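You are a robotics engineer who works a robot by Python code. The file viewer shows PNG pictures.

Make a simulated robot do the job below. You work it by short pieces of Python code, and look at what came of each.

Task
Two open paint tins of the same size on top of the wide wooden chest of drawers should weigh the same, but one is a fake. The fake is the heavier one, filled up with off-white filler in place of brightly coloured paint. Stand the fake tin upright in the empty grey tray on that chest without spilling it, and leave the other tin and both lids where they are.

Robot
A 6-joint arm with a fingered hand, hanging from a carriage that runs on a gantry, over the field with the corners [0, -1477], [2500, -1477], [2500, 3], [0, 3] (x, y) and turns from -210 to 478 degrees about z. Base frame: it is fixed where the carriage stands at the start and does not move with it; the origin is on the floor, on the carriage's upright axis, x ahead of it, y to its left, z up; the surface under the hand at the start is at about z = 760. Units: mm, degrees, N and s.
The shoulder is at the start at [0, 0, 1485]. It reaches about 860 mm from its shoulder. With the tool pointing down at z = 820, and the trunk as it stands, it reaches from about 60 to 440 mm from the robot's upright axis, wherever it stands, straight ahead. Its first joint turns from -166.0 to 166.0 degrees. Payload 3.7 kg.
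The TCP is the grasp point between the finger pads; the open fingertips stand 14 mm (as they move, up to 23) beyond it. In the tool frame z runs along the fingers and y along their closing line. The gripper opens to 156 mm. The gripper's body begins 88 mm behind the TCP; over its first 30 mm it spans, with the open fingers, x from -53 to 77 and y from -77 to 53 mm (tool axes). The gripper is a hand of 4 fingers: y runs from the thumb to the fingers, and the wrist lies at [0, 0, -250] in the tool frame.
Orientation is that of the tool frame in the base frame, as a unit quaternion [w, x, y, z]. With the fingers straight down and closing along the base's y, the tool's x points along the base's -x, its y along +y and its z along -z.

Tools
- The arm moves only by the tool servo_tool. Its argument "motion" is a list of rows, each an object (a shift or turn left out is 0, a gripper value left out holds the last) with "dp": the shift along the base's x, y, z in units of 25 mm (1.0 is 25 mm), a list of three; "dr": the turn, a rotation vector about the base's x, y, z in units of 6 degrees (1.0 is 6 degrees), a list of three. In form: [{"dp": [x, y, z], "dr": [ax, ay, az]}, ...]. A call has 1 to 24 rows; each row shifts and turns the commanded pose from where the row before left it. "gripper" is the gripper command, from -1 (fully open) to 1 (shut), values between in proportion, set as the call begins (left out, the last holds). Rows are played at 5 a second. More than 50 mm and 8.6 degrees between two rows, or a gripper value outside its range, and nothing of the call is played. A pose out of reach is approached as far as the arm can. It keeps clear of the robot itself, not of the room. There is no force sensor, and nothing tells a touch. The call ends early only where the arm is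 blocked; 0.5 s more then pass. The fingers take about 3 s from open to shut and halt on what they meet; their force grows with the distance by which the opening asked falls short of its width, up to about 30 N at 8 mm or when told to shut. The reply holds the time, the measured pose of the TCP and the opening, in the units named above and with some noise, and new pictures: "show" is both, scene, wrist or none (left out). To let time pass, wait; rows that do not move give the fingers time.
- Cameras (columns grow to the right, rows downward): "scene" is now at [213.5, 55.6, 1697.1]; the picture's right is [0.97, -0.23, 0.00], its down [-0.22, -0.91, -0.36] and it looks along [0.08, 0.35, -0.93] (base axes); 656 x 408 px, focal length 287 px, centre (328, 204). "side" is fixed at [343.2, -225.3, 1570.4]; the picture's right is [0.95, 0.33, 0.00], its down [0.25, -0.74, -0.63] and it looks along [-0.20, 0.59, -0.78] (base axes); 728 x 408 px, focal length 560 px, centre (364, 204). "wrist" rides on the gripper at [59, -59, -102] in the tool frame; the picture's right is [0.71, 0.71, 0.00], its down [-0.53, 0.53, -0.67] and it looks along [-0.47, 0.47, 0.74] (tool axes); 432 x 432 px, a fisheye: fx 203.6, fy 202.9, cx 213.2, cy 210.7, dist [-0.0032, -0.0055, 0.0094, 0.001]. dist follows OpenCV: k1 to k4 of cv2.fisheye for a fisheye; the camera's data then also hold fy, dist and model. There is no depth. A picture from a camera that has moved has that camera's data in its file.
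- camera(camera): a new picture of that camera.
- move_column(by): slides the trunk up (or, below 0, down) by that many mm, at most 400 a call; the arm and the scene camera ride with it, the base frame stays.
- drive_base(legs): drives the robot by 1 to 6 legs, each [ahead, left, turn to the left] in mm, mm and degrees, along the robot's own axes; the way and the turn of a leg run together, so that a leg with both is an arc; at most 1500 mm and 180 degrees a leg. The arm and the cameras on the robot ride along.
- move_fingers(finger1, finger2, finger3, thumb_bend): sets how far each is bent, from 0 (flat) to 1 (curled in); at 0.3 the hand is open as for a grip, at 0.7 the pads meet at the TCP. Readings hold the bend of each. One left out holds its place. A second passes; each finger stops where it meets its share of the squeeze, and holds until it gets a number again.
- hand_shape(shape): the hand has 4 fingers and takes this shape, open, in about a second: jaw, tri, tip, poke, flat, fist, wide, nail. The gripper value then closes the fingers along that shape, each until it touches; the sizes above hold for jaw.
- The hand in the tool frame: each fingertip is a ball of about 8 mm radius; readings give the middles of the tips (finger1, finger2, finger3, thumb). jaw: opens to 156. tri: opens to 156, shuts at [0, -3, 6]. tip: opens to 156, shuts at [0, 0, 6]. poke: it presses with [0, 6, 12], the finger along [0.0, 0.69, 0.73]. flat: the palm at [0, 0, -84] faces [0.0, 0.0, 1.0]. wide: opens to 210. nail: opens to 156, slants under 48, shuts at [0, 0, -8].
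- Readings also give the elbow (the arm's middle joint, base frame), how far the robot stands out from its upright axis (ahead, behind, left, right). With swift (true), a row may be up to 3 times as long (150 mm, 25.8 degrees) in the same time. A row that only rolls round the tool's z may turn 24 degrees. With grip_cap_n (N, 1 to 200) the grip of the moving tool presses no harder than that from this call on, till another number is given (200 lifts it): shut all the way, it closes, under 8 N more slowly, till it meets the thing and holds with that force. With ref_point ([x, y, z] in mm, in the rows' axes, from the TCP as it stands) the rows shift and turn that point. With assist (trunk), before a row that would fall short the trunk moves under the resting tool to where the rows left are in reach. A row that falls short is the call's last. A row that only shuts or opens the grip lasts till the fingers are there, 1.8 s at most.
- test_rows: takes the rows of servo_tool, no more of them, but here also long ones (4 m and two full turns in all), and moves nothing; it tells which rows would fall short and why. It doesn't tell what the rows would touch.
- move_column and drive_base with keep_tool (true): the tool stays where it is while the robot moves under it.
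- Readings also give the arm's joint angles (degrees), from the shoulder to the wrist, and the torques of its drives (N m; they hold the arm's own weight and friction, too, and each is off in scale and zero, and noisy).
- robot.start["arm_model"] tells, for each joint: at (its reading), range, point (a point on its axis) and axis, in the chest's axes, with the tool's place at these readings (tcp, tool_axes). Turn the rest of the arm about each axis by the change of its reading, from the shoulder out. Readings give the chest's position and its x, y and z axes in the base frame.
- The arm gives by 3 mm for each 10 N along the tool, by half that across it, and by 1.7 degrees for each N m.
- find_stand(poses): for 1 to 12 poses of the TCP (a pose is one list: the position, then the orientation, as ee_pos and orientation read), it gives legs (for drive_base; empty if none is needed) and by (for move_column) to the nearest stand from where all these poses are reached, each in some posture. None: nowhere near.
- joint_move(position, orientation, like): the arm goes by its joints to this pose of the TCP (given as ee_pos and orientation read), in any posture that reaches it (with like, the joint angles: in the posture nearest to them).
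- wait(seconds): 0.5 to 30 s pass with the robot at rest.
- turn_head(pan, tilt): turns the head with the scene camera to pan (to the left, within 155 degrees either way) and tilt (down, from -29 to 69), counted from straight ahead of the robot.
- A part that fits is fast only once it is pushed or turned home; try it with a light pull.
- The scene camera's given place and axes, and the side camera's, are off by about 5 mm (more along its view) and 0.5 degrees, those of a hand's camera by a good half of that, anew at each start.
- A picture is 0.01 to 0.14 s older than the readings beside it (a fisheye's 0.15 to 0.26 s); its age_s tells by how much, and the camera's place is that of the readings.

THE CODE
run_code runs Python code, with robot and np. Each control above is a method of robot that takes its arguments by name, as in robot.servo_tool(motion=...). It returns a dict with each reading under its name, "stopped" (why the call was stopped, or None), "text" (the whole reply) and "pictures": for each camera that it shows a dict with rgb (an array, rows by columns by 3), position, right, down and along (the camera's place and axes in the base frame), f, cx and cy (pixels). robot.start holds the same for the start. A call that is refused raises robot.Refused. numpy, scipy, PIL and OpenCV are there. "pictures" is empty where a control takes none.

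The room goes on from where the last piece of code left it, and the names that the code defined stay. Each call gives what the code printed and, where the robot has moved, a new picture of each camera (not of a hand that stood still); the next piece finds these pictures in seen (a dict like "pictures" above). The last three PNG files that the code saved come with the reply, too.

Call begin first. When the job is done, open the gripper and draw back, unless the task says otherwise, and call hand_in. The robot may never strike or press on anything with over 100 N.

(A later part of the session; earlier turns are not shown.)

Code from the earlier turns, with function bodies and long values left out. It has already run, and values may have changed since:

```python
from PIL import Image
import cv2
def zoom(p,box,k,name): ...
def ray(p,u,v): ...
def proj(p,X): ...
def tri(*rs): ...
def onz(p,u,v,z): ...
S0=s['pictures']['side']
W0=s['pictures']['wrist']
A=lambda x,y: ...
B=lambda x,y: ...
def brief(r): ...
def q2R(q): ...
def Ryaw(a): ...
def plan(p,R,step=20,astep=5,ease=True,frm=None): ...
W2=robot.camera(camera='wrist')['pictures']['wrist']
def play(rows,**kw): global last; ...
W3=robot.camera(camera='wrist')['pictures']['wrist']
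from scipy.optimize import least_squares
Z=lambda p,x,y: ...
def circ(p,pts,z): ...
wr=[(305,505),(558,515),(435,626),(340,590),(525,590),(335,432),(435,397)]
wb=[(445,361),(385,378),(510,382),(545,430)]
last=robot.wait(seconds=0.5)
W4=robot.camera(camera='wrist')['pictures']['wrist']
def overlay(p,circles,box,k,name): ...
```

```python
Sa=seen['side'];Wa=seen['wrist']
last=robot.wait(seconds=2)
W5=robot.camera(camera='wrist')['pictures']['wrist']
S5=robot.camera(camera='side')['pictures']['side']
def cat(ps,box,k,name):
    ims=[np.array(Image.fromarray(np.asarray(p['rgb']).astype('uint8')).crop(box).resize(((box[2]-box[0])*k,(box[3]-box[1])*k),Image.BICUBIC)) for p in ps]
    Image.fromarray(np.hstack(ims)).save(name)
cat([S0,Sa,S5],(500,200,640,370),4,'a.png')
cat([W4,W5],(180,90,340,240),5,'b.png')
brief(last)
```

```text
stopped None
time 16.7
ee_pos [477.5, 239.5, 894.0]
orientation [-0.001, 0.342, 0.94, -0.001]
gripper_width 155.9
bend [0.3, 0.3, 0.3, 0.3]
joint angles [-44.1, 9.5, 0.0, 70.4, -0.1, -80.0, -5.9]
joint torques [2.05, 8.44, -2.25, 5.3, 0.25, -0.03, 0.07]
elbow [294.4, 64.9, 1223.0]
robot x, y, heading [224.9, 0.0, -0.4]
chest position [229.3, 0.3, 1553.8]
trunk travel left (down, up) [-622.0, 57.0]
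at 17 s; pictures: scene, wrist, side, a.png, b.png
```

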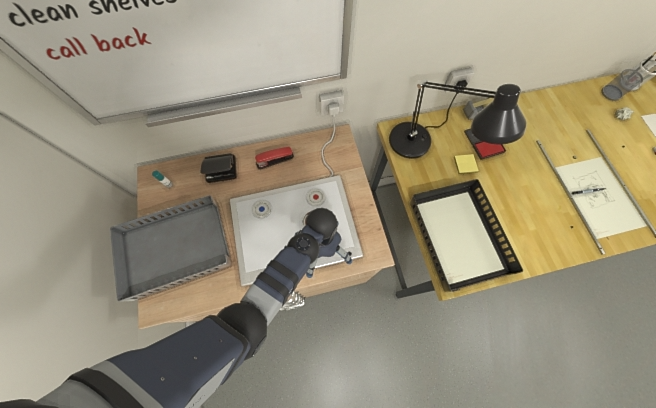

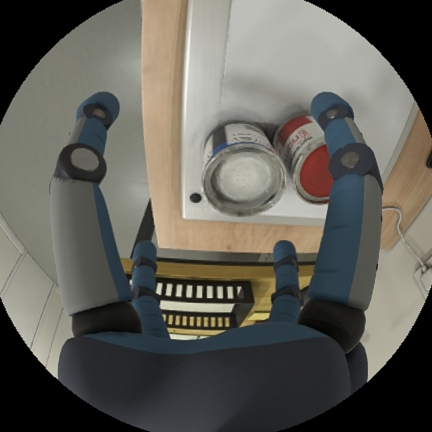

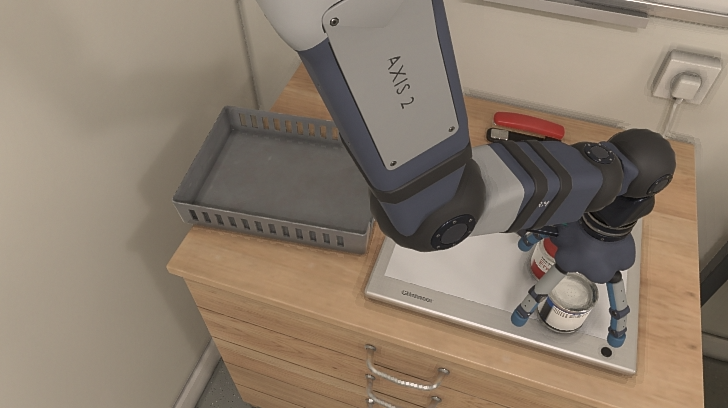

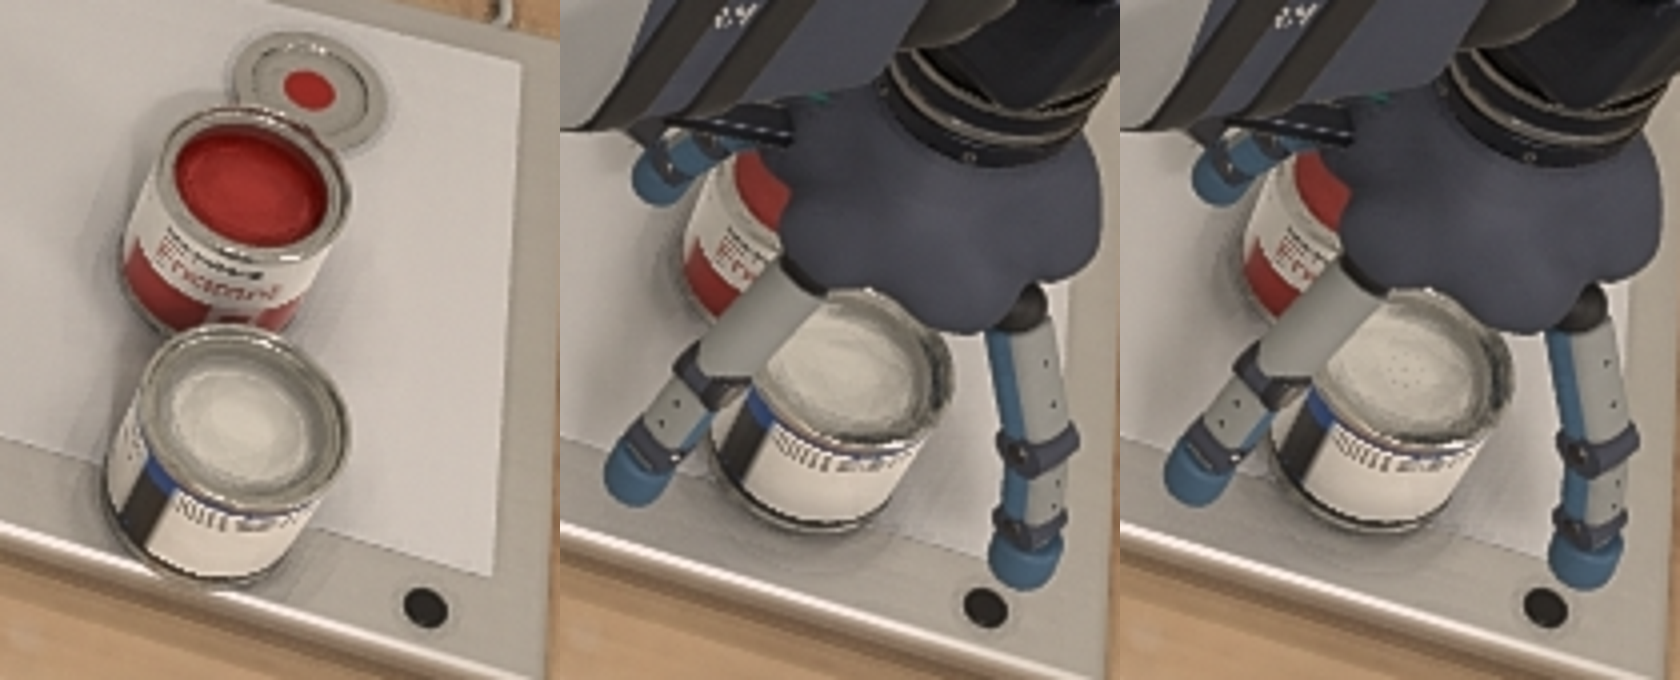

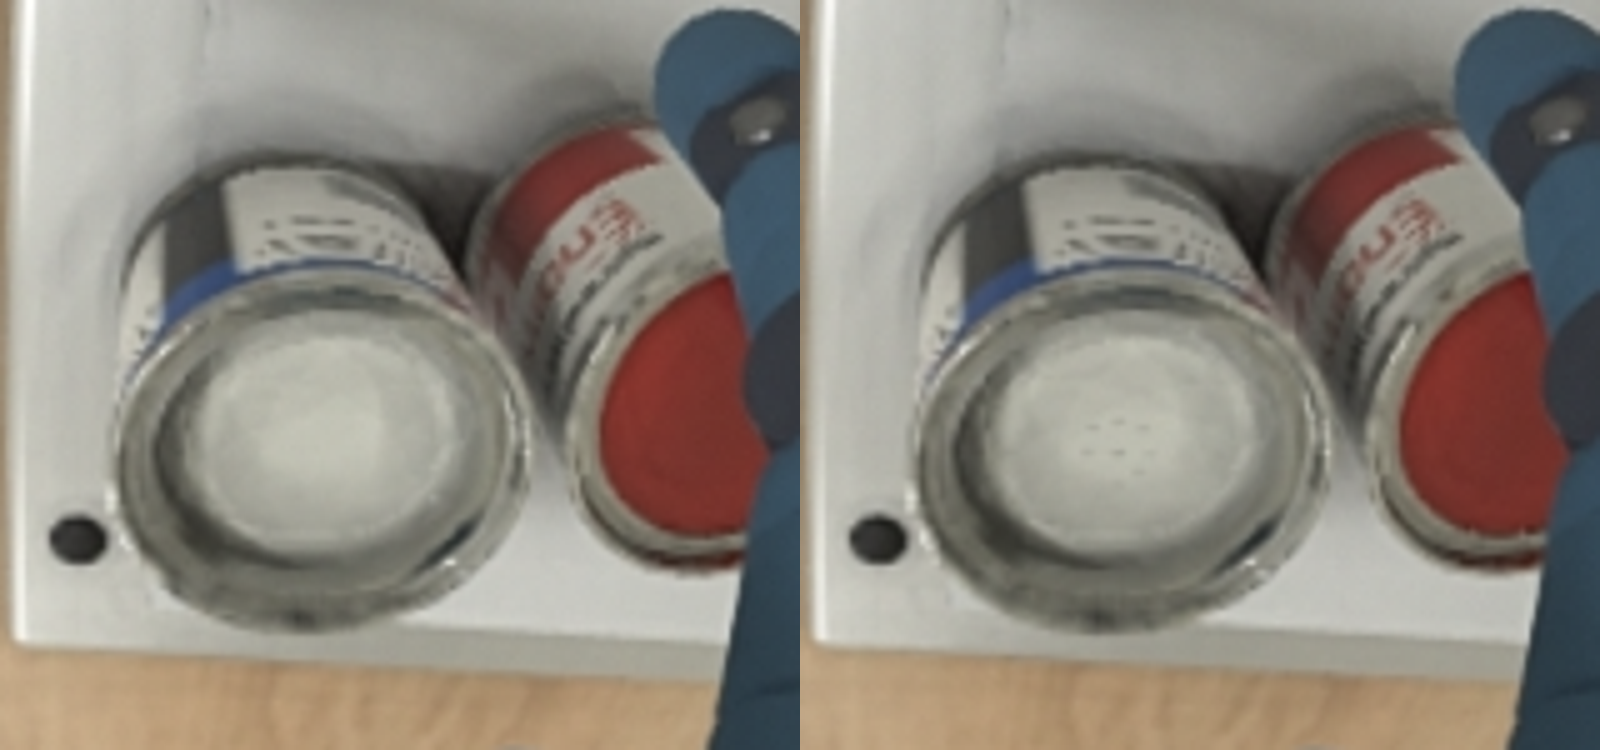

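```python
def circ2(p,pts,z):
    P=np.array([onz(p,u,v,z)[:2] for u,v in pts])
    f=least_squares(lambda c:np.hypot(*(P-c[:2]).T)-c[2],[*P.mean(0),38])
    return f.x.round(1),np.abs(f.fun).max().round(1)
T=lambda L:[(180+x/5-.5,90+y/5-.5) for x,y in L]
top=T([(108,460),(535,435),(310,637),(165,588),(465,585),(340,270),(165,345),(490,340)])
bot=T([(300,148),(200,175),(130,260),(385,170)])
red=T([(563,440),(590,520),(690,576),(600,340)])
for z in (840,845,850,855): print(z,circ2(W5,top,z),circ2(W5,red,z))
for z in (770,775,780,785,790): print(z,circ2(W5,bot,z))
print('button',tri(Z(W3,382,656),ray(W5,180+78/5-.5,90+540/5-.5)))
print('side shift',onz(S0,500+240/4,200+420/4,850),onz(S5,500+(847-560)/4,200+368/4,850))
```

```text
840 (array([499. , 272.3,  40.9]), np.float64(1.1)) (array([473.6, 356.6,  41.3]), np.float64(0.8))
845 (array([495.7, 271.1,  39.6]), np.float64(1.1)) (array([471. , 352.7,  40. ]), np.float64(0.7))
850 (array([492.3, 269.8,  38.2]), np.float64(1.1)) (array([468.4, 348.8,  38.8]), np.float64(0.7))
855 (array([489. , 268.6,  36.9]), np.float64(1.0)) (array([466. , 344.8,  37.4]), np.float64(0.6))
770 (array([497.6, 273.3,  41.8]), np.float64(0.0))
775 (array([495.1, 272.4,  40.7]), np.float64(0.0))
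780 (array([493. , 271.6,  39.9]), np.float64(0.0))
785 (array([490.6, 270.6,  38.9]), np.float64(0.0))
790 (array([488.5, 269.8,  38.1]), np.float64(0.0))
button (array([564.1, 224. , 781.6]), [0.2, 0.2])
side shift [482.6 236.9 850. ] [496.3 264.2 850. ]
at 17 s; pictures: none, as the robot has not moved
```

```python
play(plan([490.5,269.5,893],Ryaw(-28),step=12,astep=4))
last=robot.servo_tool(motion=[{}]*5,gripper=-0.55)
last=robot.wait(seconds=0.5)
brief(last);print(last['fingertips'])
W6=robot.camera(camera='wrist')['pictures']['wrist']
overlay(W6,[(490.5,269.5,853,37.5),(490.5,269.5,785,37.5),(467,346,853,37.5)],(130,60,340,240),5,'a.png')
```

```text
stopped None
time 24.3
ee_pos [491.9, 270.9, 892.1]
orientation [-0.001, 0.243, 0.97, -0.001]
gripper_width 118.2
bend [0.39, 0.39, 0.39, 0.4]
joint angles [-46.2, 15.8, 0.0, 61.3, 0.3, -77.3, -16.0]
joint torques [1.96, 10.09, -2.31, 5.29, 0.26, -0.03, 0.05]
elbow [318.5, 89.6, 1237.1]
robot x, y, heading [224.9, 0.0, -0.4]
chest position [229.3, 0.3, 1553.8]
trunk travel left (down, up) [-622.0, 57.0]
[[67.6, 0.3, 6.2], [0.3, 67.5, 6.4], [-68.1, -0.2, 6.5], [-0.5, -67.8, 6.1]]
at 24 s; pictures: scene, wrist, side, a.png
```

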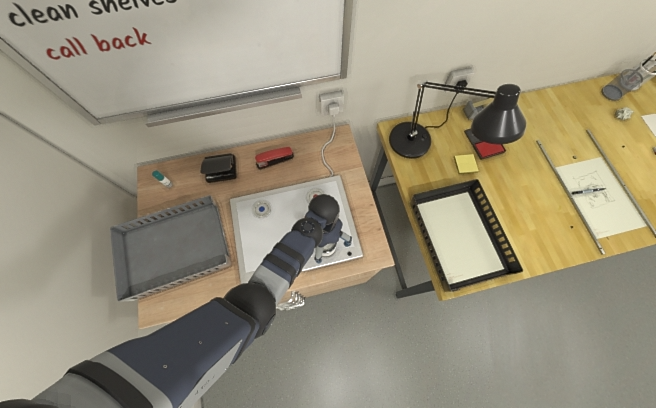

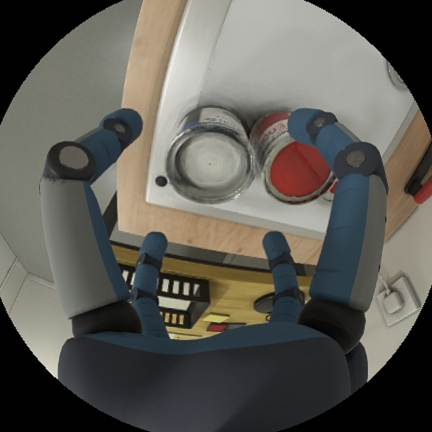

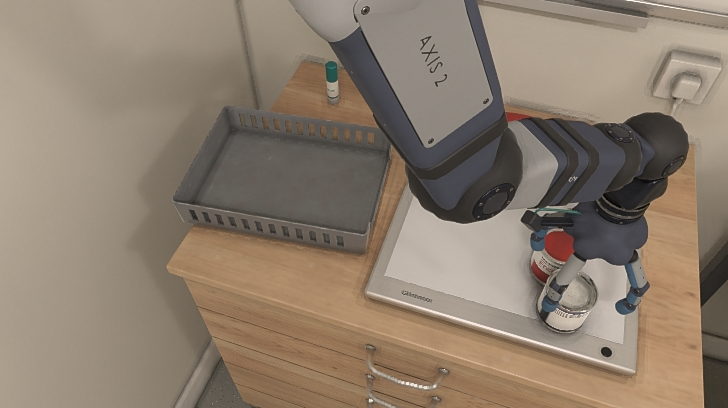

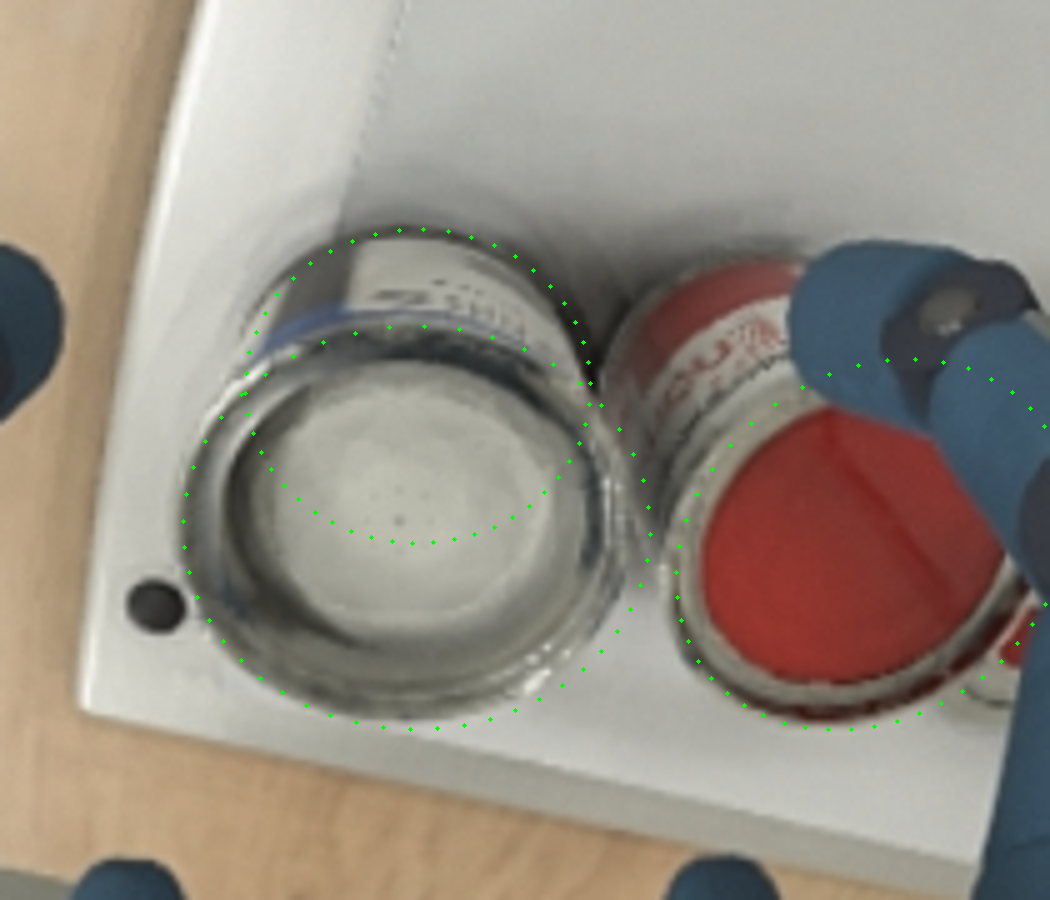

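```python
play(plan([490,268,850],Ryaw(-28),step=8,astep=4))
last=robot.wait(seconds=0.5)
brief(last)
W7=robot.camera(camera='wrist')['pictures']['wrist']
overlay(W7,[(490,268,851,37.5),(490,268,783,37.5),(467,345,851,37.5)],(100,80,370,300),4,'a.png')
```

```text
stopped None
time 30.0
ee_pos [490.8, 266.8, 850.8]
orientation [0.004, 0.243, 0.97, 0.002]
gripper_width 118.2
bend [0.39, 0.39, 0.39, 0.4]
joint angles [-46.1, 19.4, 0.0, 45.6, 0.6, -64.5, -16.3]
joint torques [2.0, 10.03, -2.44, 4.97, 0.29, -0.04, 0.05]
elbow [327.3, 103.4, 1244.6]
robot x, y, heading [224.9, 0.0, -0.4]
chest position [229.3, 0.3, 1553.8]
trunk travel left (down, up) [-622.0, 57.0]
at 30 s; pictures: scene, wrist, side, a.png
```

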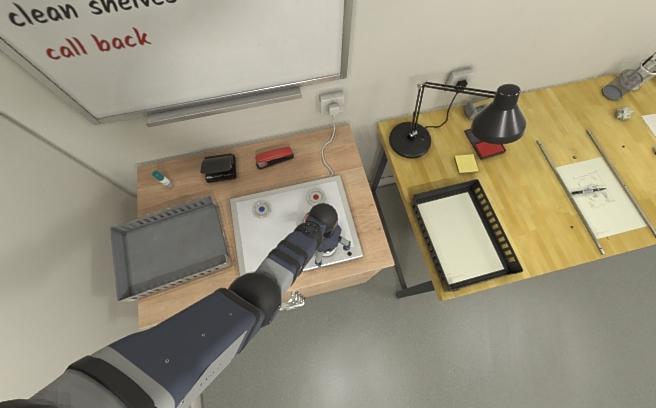

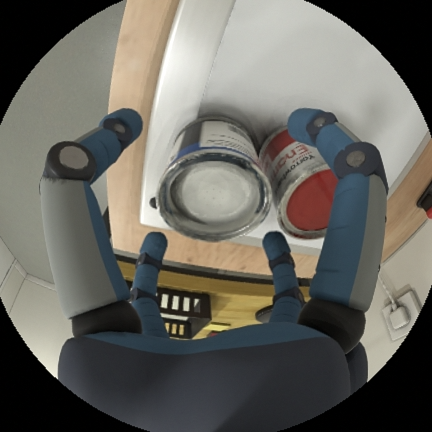

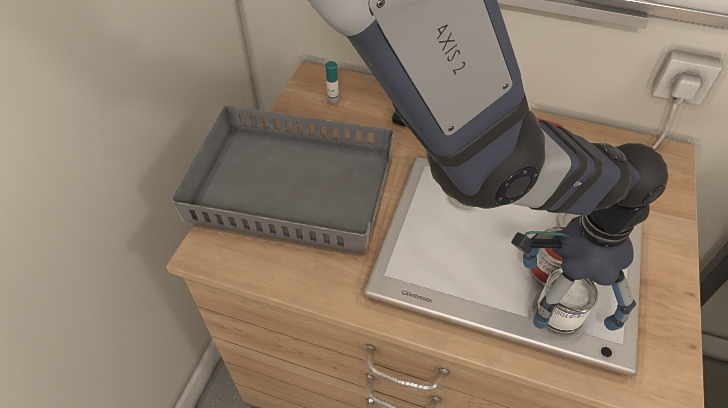

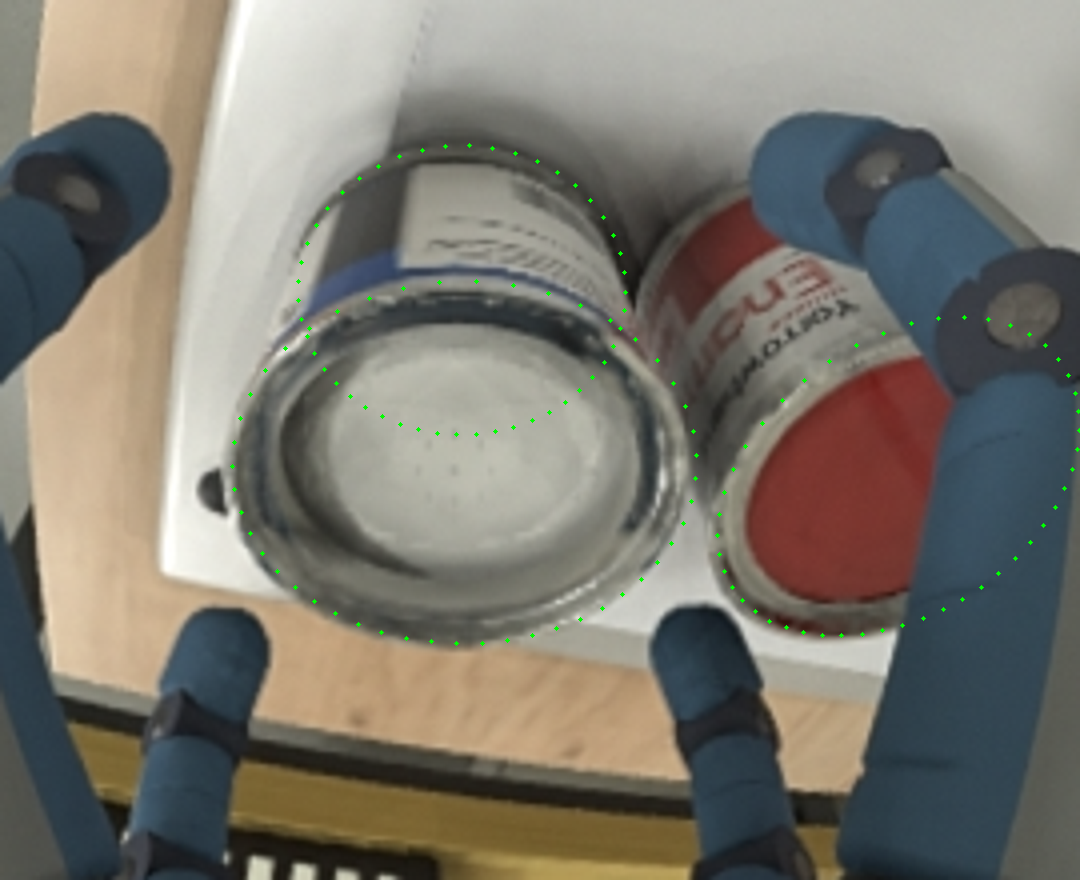

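```python
play(plan([490,268,900],Ryaw(-28),step=12,astep=4))
last=robot.move_column(by=-105,keep_tool=True)
brief(last)
def path(pts,frm=None):
    frm=frm or last
    p0=np.array(frm['ee_pos']);Ra=q2R(frm['orientation']);rows=[]
    for p,a in pts:
        R=Ryaw(a);rows.append({'dp':((np.array(p)-p0)/25).tolist(),'dr':((R*Ra.inv()).as_rotvec(degrees=True)/6).tolist()});p0=np.array(p);Ra=R
    return rows
print(robot.test_rows(motion=path([([490,268,825],-28),([490,268,905],-28),([380,330,905],-28),([230,375,905],-15),([30,380,905],7),([30,380,800],7)]))['text'])
```

```text
stopped None
time 38.3
ee_pos [487.3, 269.9, 899.7]
orientation [0.0, 0.243, 0.97, -0.002]
gripper_width 118.2
bend [0.39, 0.39, 0.39, 0.4]
joint angles [-46.2, 12.4, 0.0, 90.2, -0.3, -102.9, -15.4]
joint torques [2.02, 9.97, -2.41, 5.26, 0.26, 0.06, 0.05]
elbow [301.4, 77.8, 1125.3]
robot x, y, heading [224.9, 0.0, -0.4]
chest position [228.2, -0.2, 1450.9]
trunk travel left (down, up) [-517.0, 162.0]
every row is in reach
fingertips at the last pose, as now bent (base frame): [[-37.0, 371.0, 795.0], [22.0, 447.0, 794.0], [98.0, 388.0, 794.0], [39.0, 311.0, 794.0]]
at 38 s; pictures: scene, wrist, side
```

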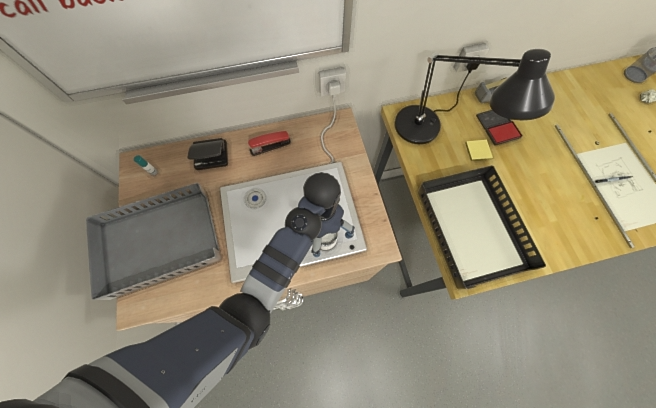

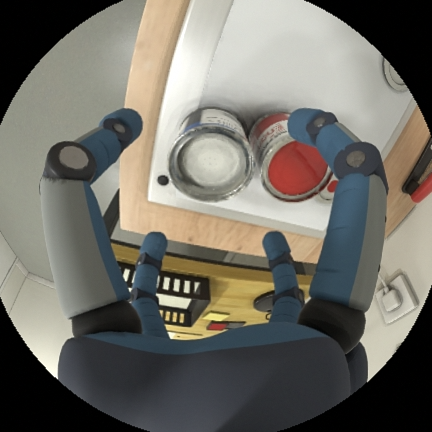

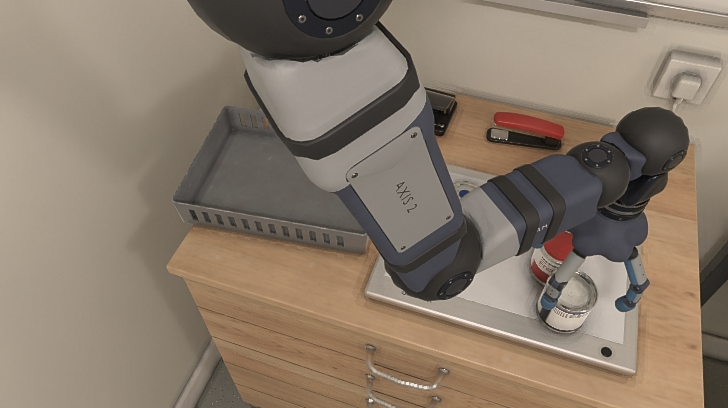

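```python
play(plan([490,268,865],Ryaw(-28),step=10,astep=4))
print(last['ee_pos'])
play(plan([490,268,828],Ryaw(-28),step=7,astep=4))
last=robot.wait(seconds=0.5)
brief(last)
W8=robot.camera(camera='wrist')['pictures']['wrist']
overlay(W8,[(490,268,851,37.5),(490,268,783,37.5),(467,345,851,37.5)],(100,80,370,300),4,'a.png')
```

```text
[489.7, 267.2, 864.2]
stopped None
time 45.9
ee_pos [488.7, 267.1, 830.1]
orientation [-0.001, 0.241, 0.971, 0.0]
gripper_width 118.2
bend [0.39, 0.39, 0.39, 0.4]
joint angles [-45.3, 13.0, 0.0, 74.2, -2.1, -87.2, -14.8]
joint torques [1.98, 9.52, -2.4, 5.59, 0.2, -0.03, 0.04]
elbow [307.7, 79.9, 1127.4]
robot x, y, heading [224.9, 0.0, -0.4]
chest position [228.2, -0.2, 1451.0]
trunk travel left (down, up) [-517.0, 162.0]
at 46 s; pictures: scene, wrist, side, a.png
```

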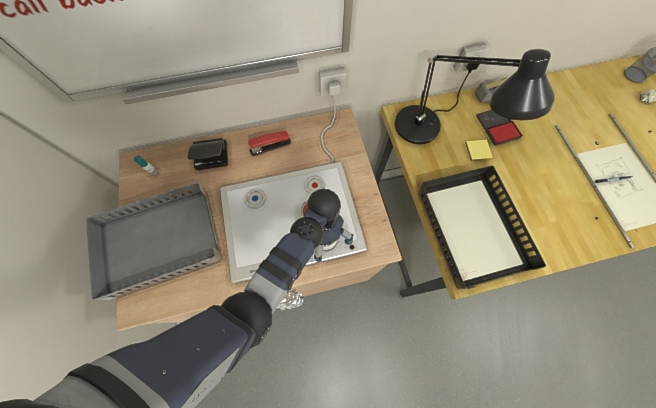

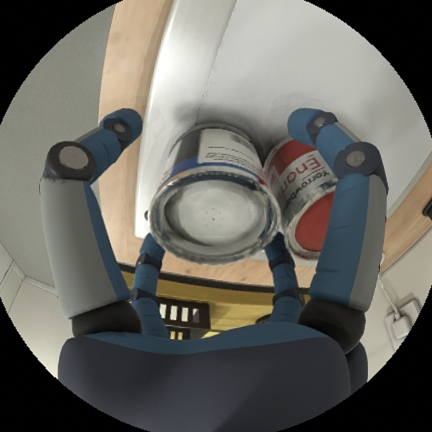

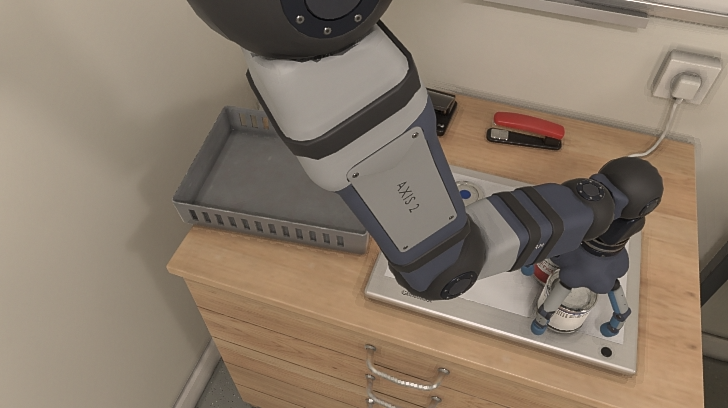

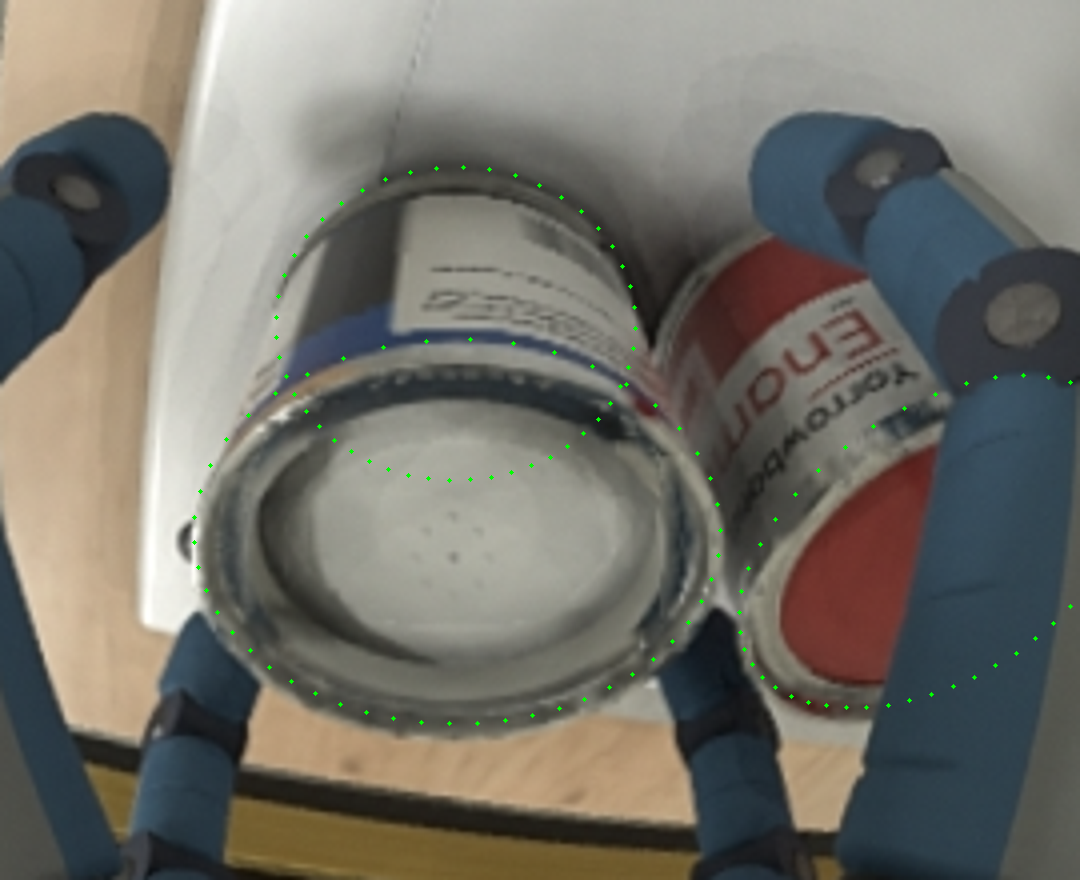

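```python
last=robot.servo_tool(motion=[{'dp':[1/25,0.3/25,-1/25]}]*2+[{}])
print(last['ee_pos'])
last=robot.servo_tool(motion=[{}]*3,gripper=-0.13)
print(last['gripper_width'],last['fingertips'])
last=robot.servo_tool(motion=[{}]*8,gripper=1,grip_cap_n=6)
print(last['gripper_width'],last['fingertips'])
last=robot.servo_tool(motion=[{}]*6,gripper=1,grip_cap_n=28)
last=robot.wait(seconds=0.5)
brief(last);print(last['fingertips']);G=last
W9=robot.camera(camera='wrist')['pictures']['wrist']
overlay(W9,[(490,268,851,37.5),(490,268,783,37.5),(467,345,851,37.5)],(100,80,370,300),4,'a.png')
```

```text
[492.2, 268.0, 827.4]
87.0 [[51.8, -0.3, 5.6], [-0.2, 52.0, 6.3], [-50.9, 0.3, 5.7], [0.0, -50.3, 6.0]]
66.6 [[41.6, 0.3, 7.3], [-0.3, 40.8, 5.6], [-42.0, -0.1, 5.6], [0.6, -41.7, 6.1]]
stopped None
time 55.8
ee_pos [491.6, 267.5, 826.8]
orientation [-0.001, 0.241, 0.971, 0.0]
gripper_width 66.0
bend [0.54, 0.54, 0.54, 0.53]
joint angles [-45.1, 13.5, 0.0, 72.8, -2.2, -86.3, -15.0]
joint torques [1.91, 10.73, -2.39, 6.08, 0.35, -0.01, 0.02]
elbow [309.8, 80.7, 1130.7]
robot x, y, heading [224.9, 0.0, -0.4]
chest position [228.1, -0.3, 1451.0]
trunk travel left (down, up) [-517.0, 162.0]
[[40.4, -0.1, 6.1], [-0.6, 40.4, 6.0], [-40.1, 1.6, 6.2], [-0.1, -39.9, 4.9]]
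at 56 s; pictures: scene, wrist, side, a.png
```

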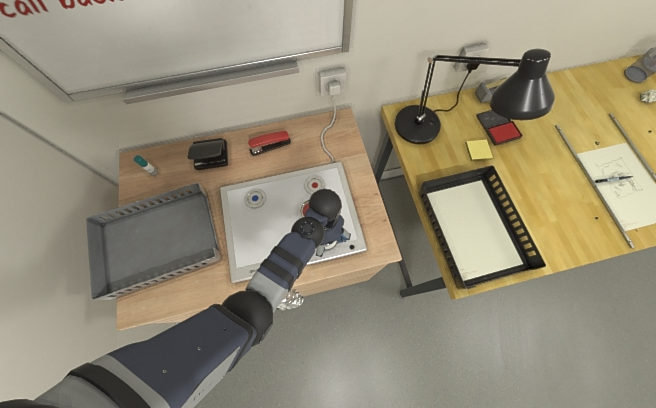

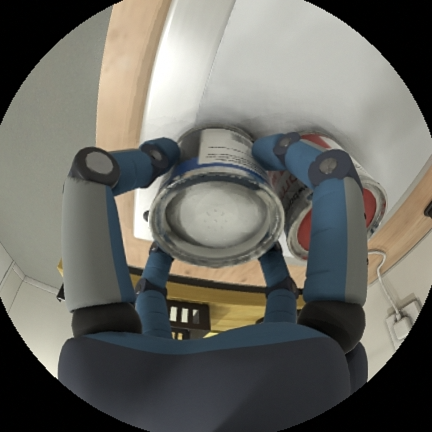

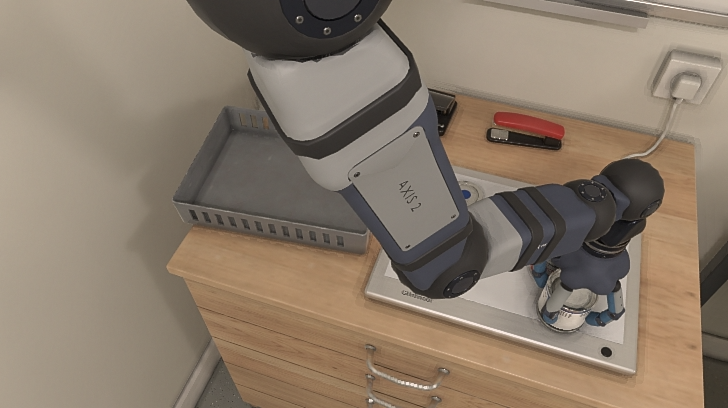

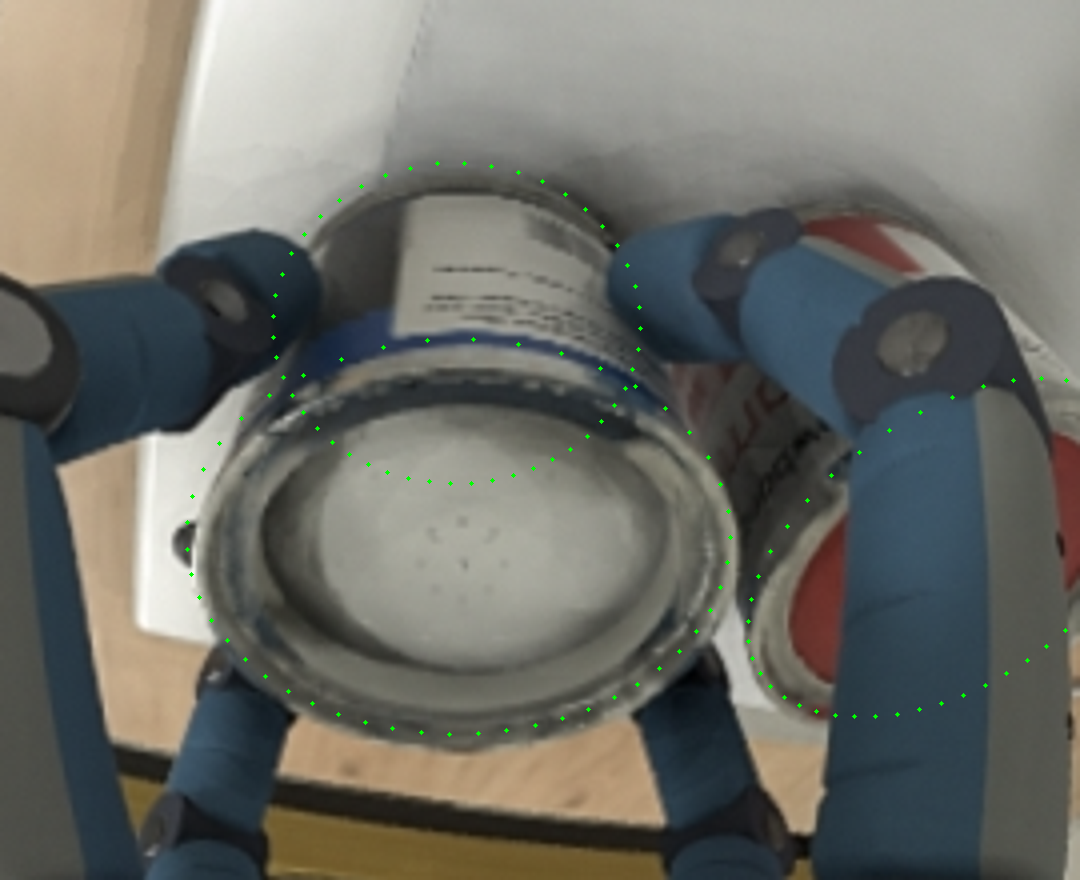

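```python
rows=[{'dp':[0,0,d/25]} for d in (0.7,1.3,2,2.5)]+[{'dp':[0.3/25*k,-1/25*k,3/25*k]} for k in (1,1.2,1.4,1.4,1.2,0.8,0.4)]
play(rows)
last=robot.wait(seconds=0.7)
brief(last);print(last['fingertips'])
W10=robot.camera(camera='wrist')['pictures']['wrist']
cat([W9,W10],(120,100,330,290),4,'a.png')
```

```text
stopped None
time 61.8
ee_pos [493.0, 262.0, 855.6]
orientation [-0.001, 0.241, 0.971, 0.0]
gripper_width 65.7
bend [0.54, 0.54, 0.54, 0.53]
joint angles [-45.0, 12.1, 0.0, 81.2, 2.0, -93.3, -19.1]
joint torques [2.04, 10.49, -2.29, 6.22, 0.29, -0.03, 0.04]
elbow [302.7, 76.2, 1126.3]
robot x, y, heading [224.9, 0.0, -0.4]
chest position [228.1, -0.3, 1451.0]
trunk travel left (down, up) [-517.0, 162.0]
[[40.4, -0.1, 6.1], [-0.6, 40.4, 6.0], [-40.1, 1.6, 6.2], [0.7, -40.5, 6.2]]
at 62 s; pictures: scene, wrist, side, a.png
```

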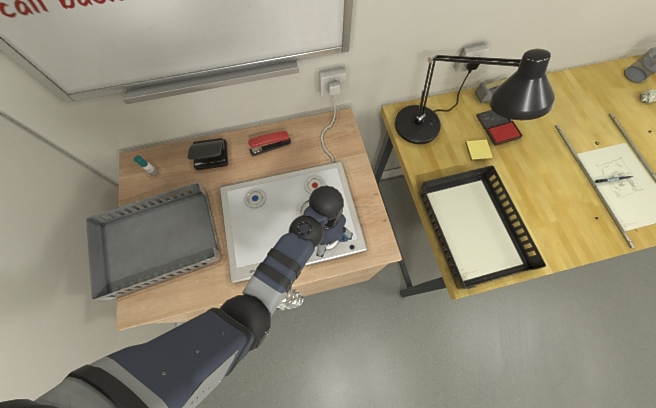

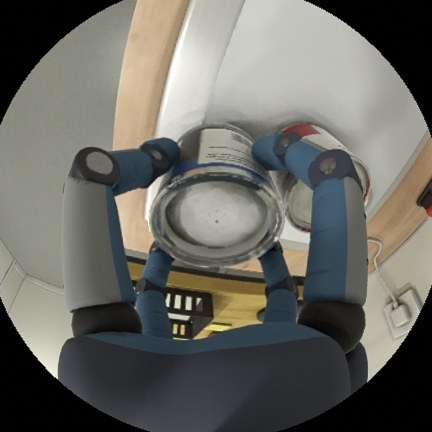

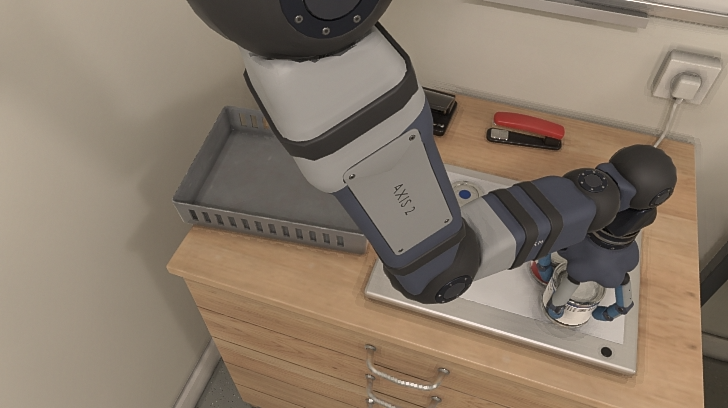

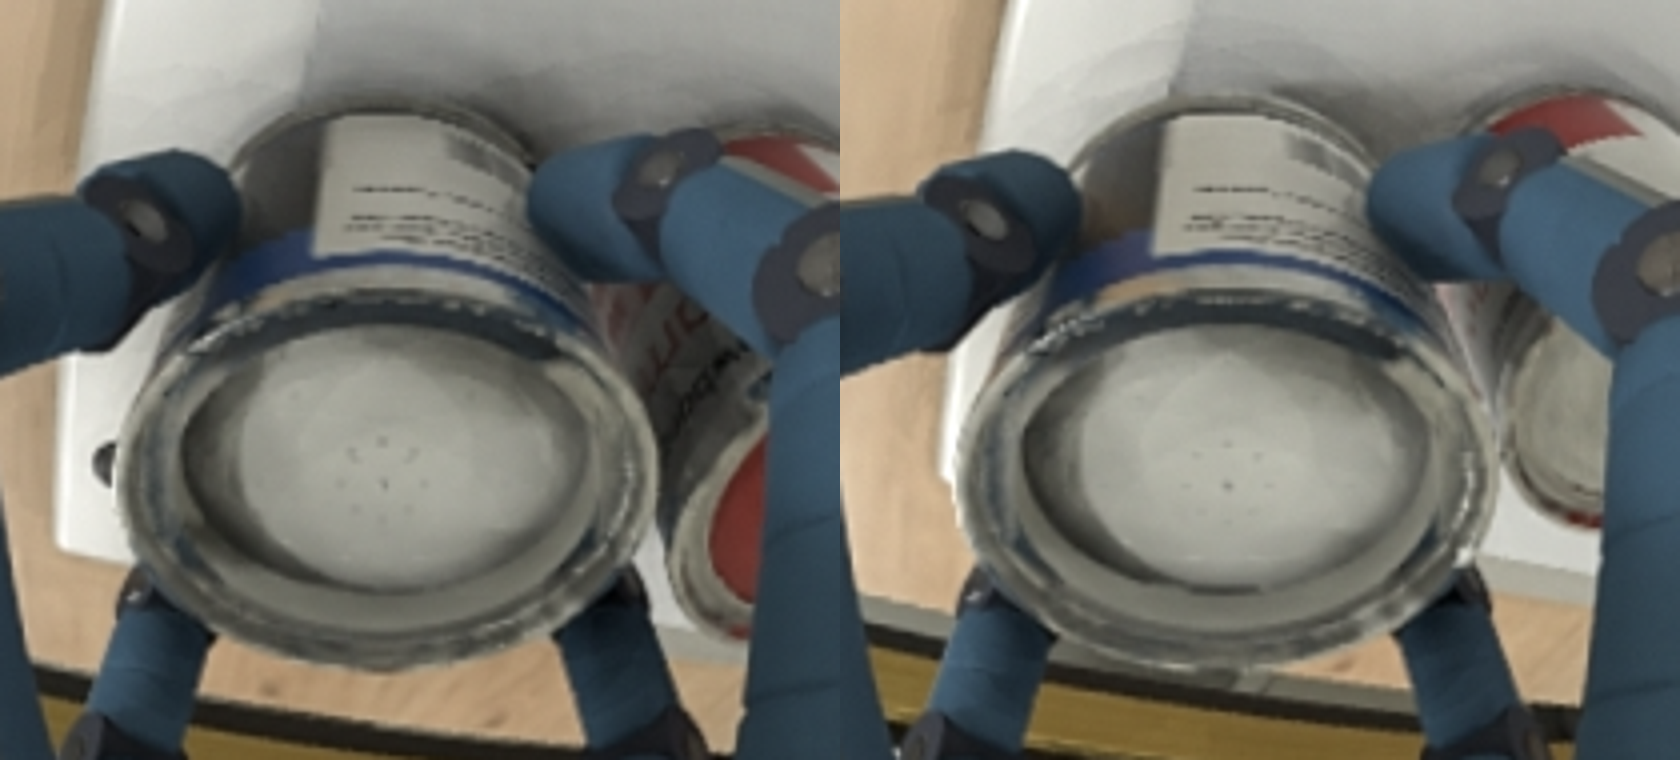

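```python
play(plan([493,258,912],Ryaw(-28),step=8,astep=4))
print(last['ee_pos'],last['joint angles'])
W11=robot.camera(camera='wrist')['pictures']['wrist']
play(plan([385,320,912],Ryaw(-22),step=10,astep=2))
last=robot.wait(seconds=0.7)
brief(last);print(last['fingertips'])
W12=robot.camera(camera='wrist')['pictures']['wrist']
S12=robot.camera(camera='side')['pictures']['side']
C12=robot.camera(camera='scene')['pictures']['scene']
cat([W11,W12],(60,60,400,300),3,'a.png')
cat([S0,S12],(490,190,650,370),4,'b.png')
zoom(C12,(210,150,390,300),5,'c.png')
```

```text
[494.9, 257.2, 912.5] [-44.2, 12.0, 0.0, 93.4, 0.4, -105.4, -18.5]
stopped None
time 71.2
ee_pos [383.7, 319.6, 913.3]
orientation [0.002, 0.192, 0.981, 0.002]
gripper_width 65.7
bend [0.54, 0.54, 0.54, 0.53]
joint angles [-64.2, 9.3, 0.0, 97.1, -0.6, -106.1, -3.2]
joint torques [2.06, 9.63, -2.25, 6.23, 0.27, -0.02, 0.04]
elbow [267.2, 81.9, 1121.8]
robot x, y, heading [224.9, 0.0, -0.4]
chest position [228.1, -0.3, 1451.0]
trunk travel left (down, up) [-517.0, 162.0]
[[39.8, 0.8, 5.7], [-0.3, 40.7, 6.6], [-40.1, 1.6, 6.2], [0.7, -40.5, 6.2]]
at 71 s; pictures: scene, wrist, side, b.png, c.png
```

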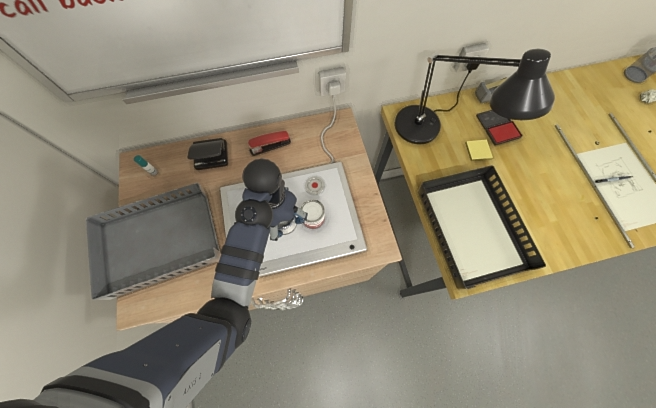

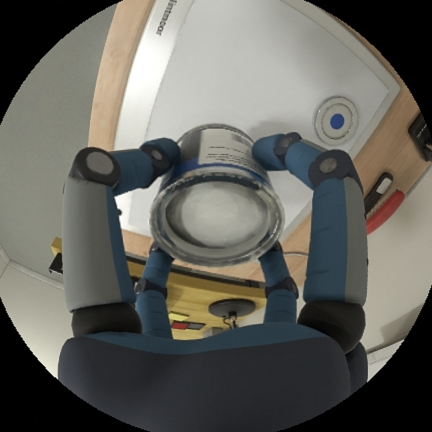

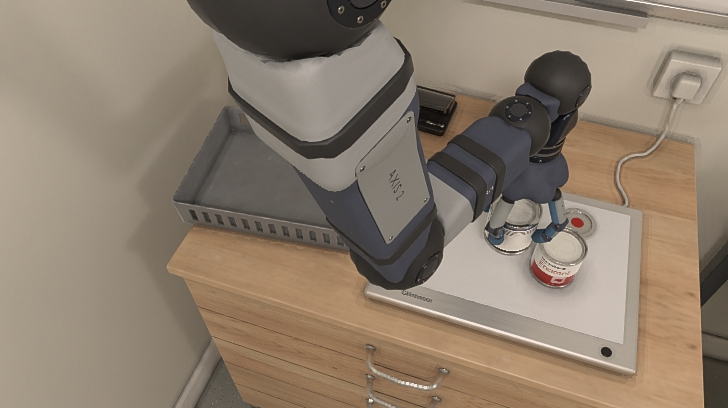

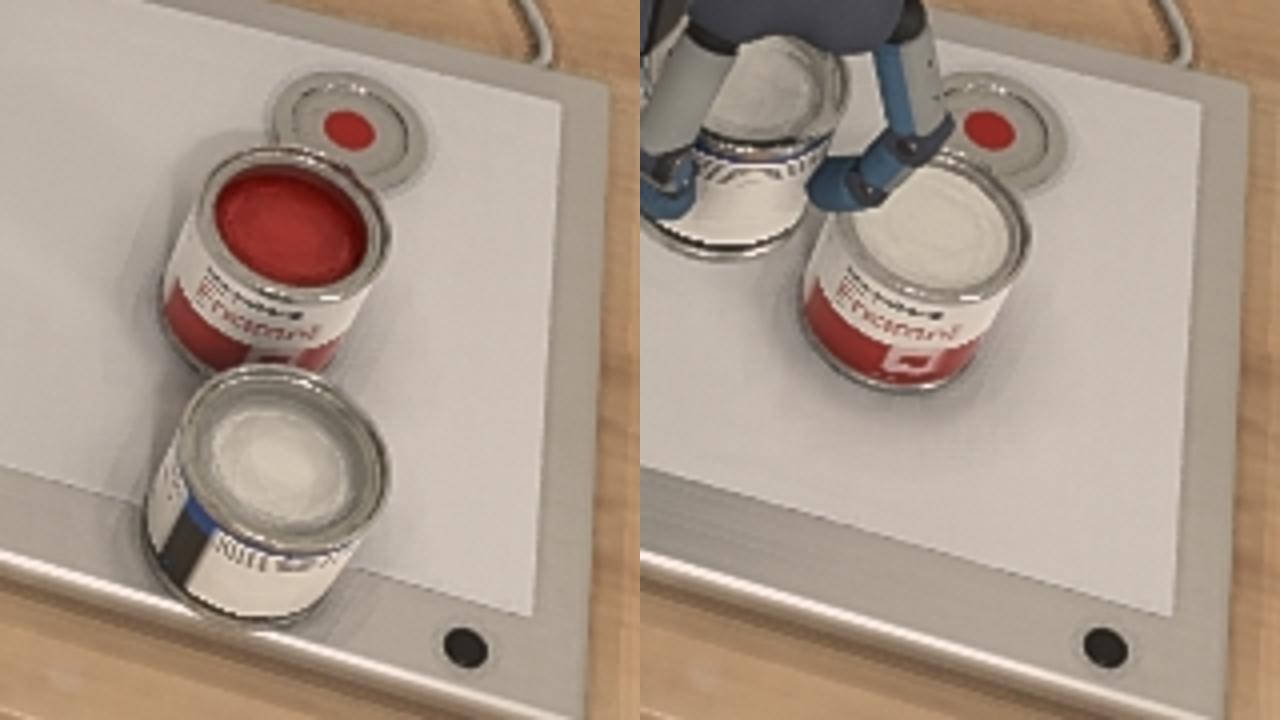

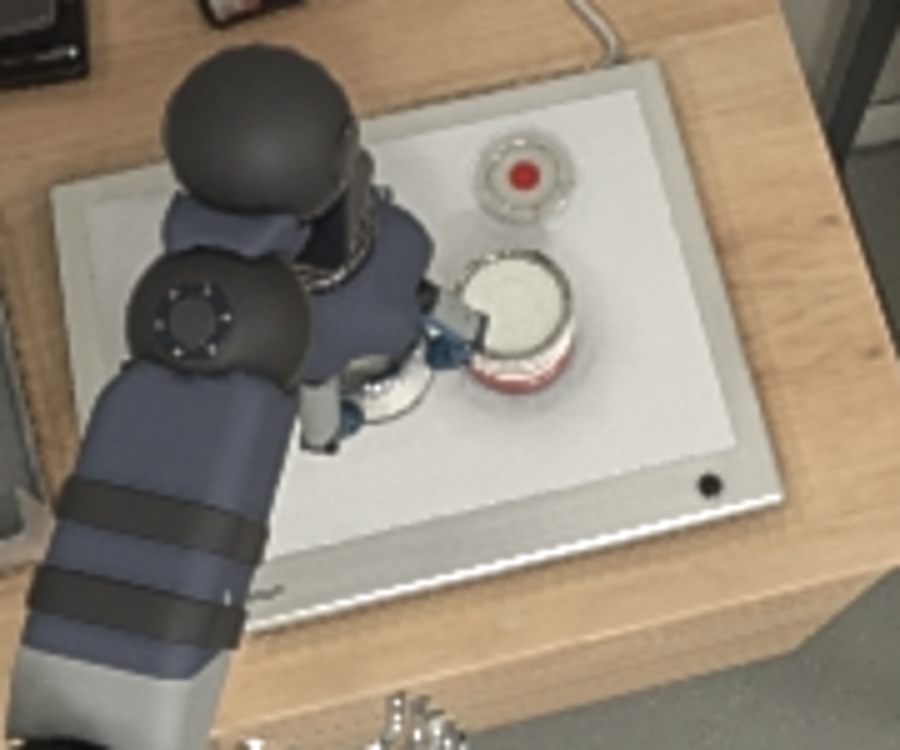

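```python
last=robot.wait(seconds=2)
S13=robot.camera(camera='side')['pictures']['side']
W13=robot.camera(camera='wrist')['pictures']['wrist']
cat([S0,S13],(520,215,600,300),10,'a.png')
cat([W9,W10,W13],(140,150,295,280),4,'b.png')
cat([W7,W11],(150,80,350,250),4,'c.png')
print(last['joint torques'])
```

```text
[2.0, 9.63, -2.42, 6.18, 0.28, -0.01, 0.04]
at 74 s; pictures: scene, wrist, side, a.png, b.png, c.png
```

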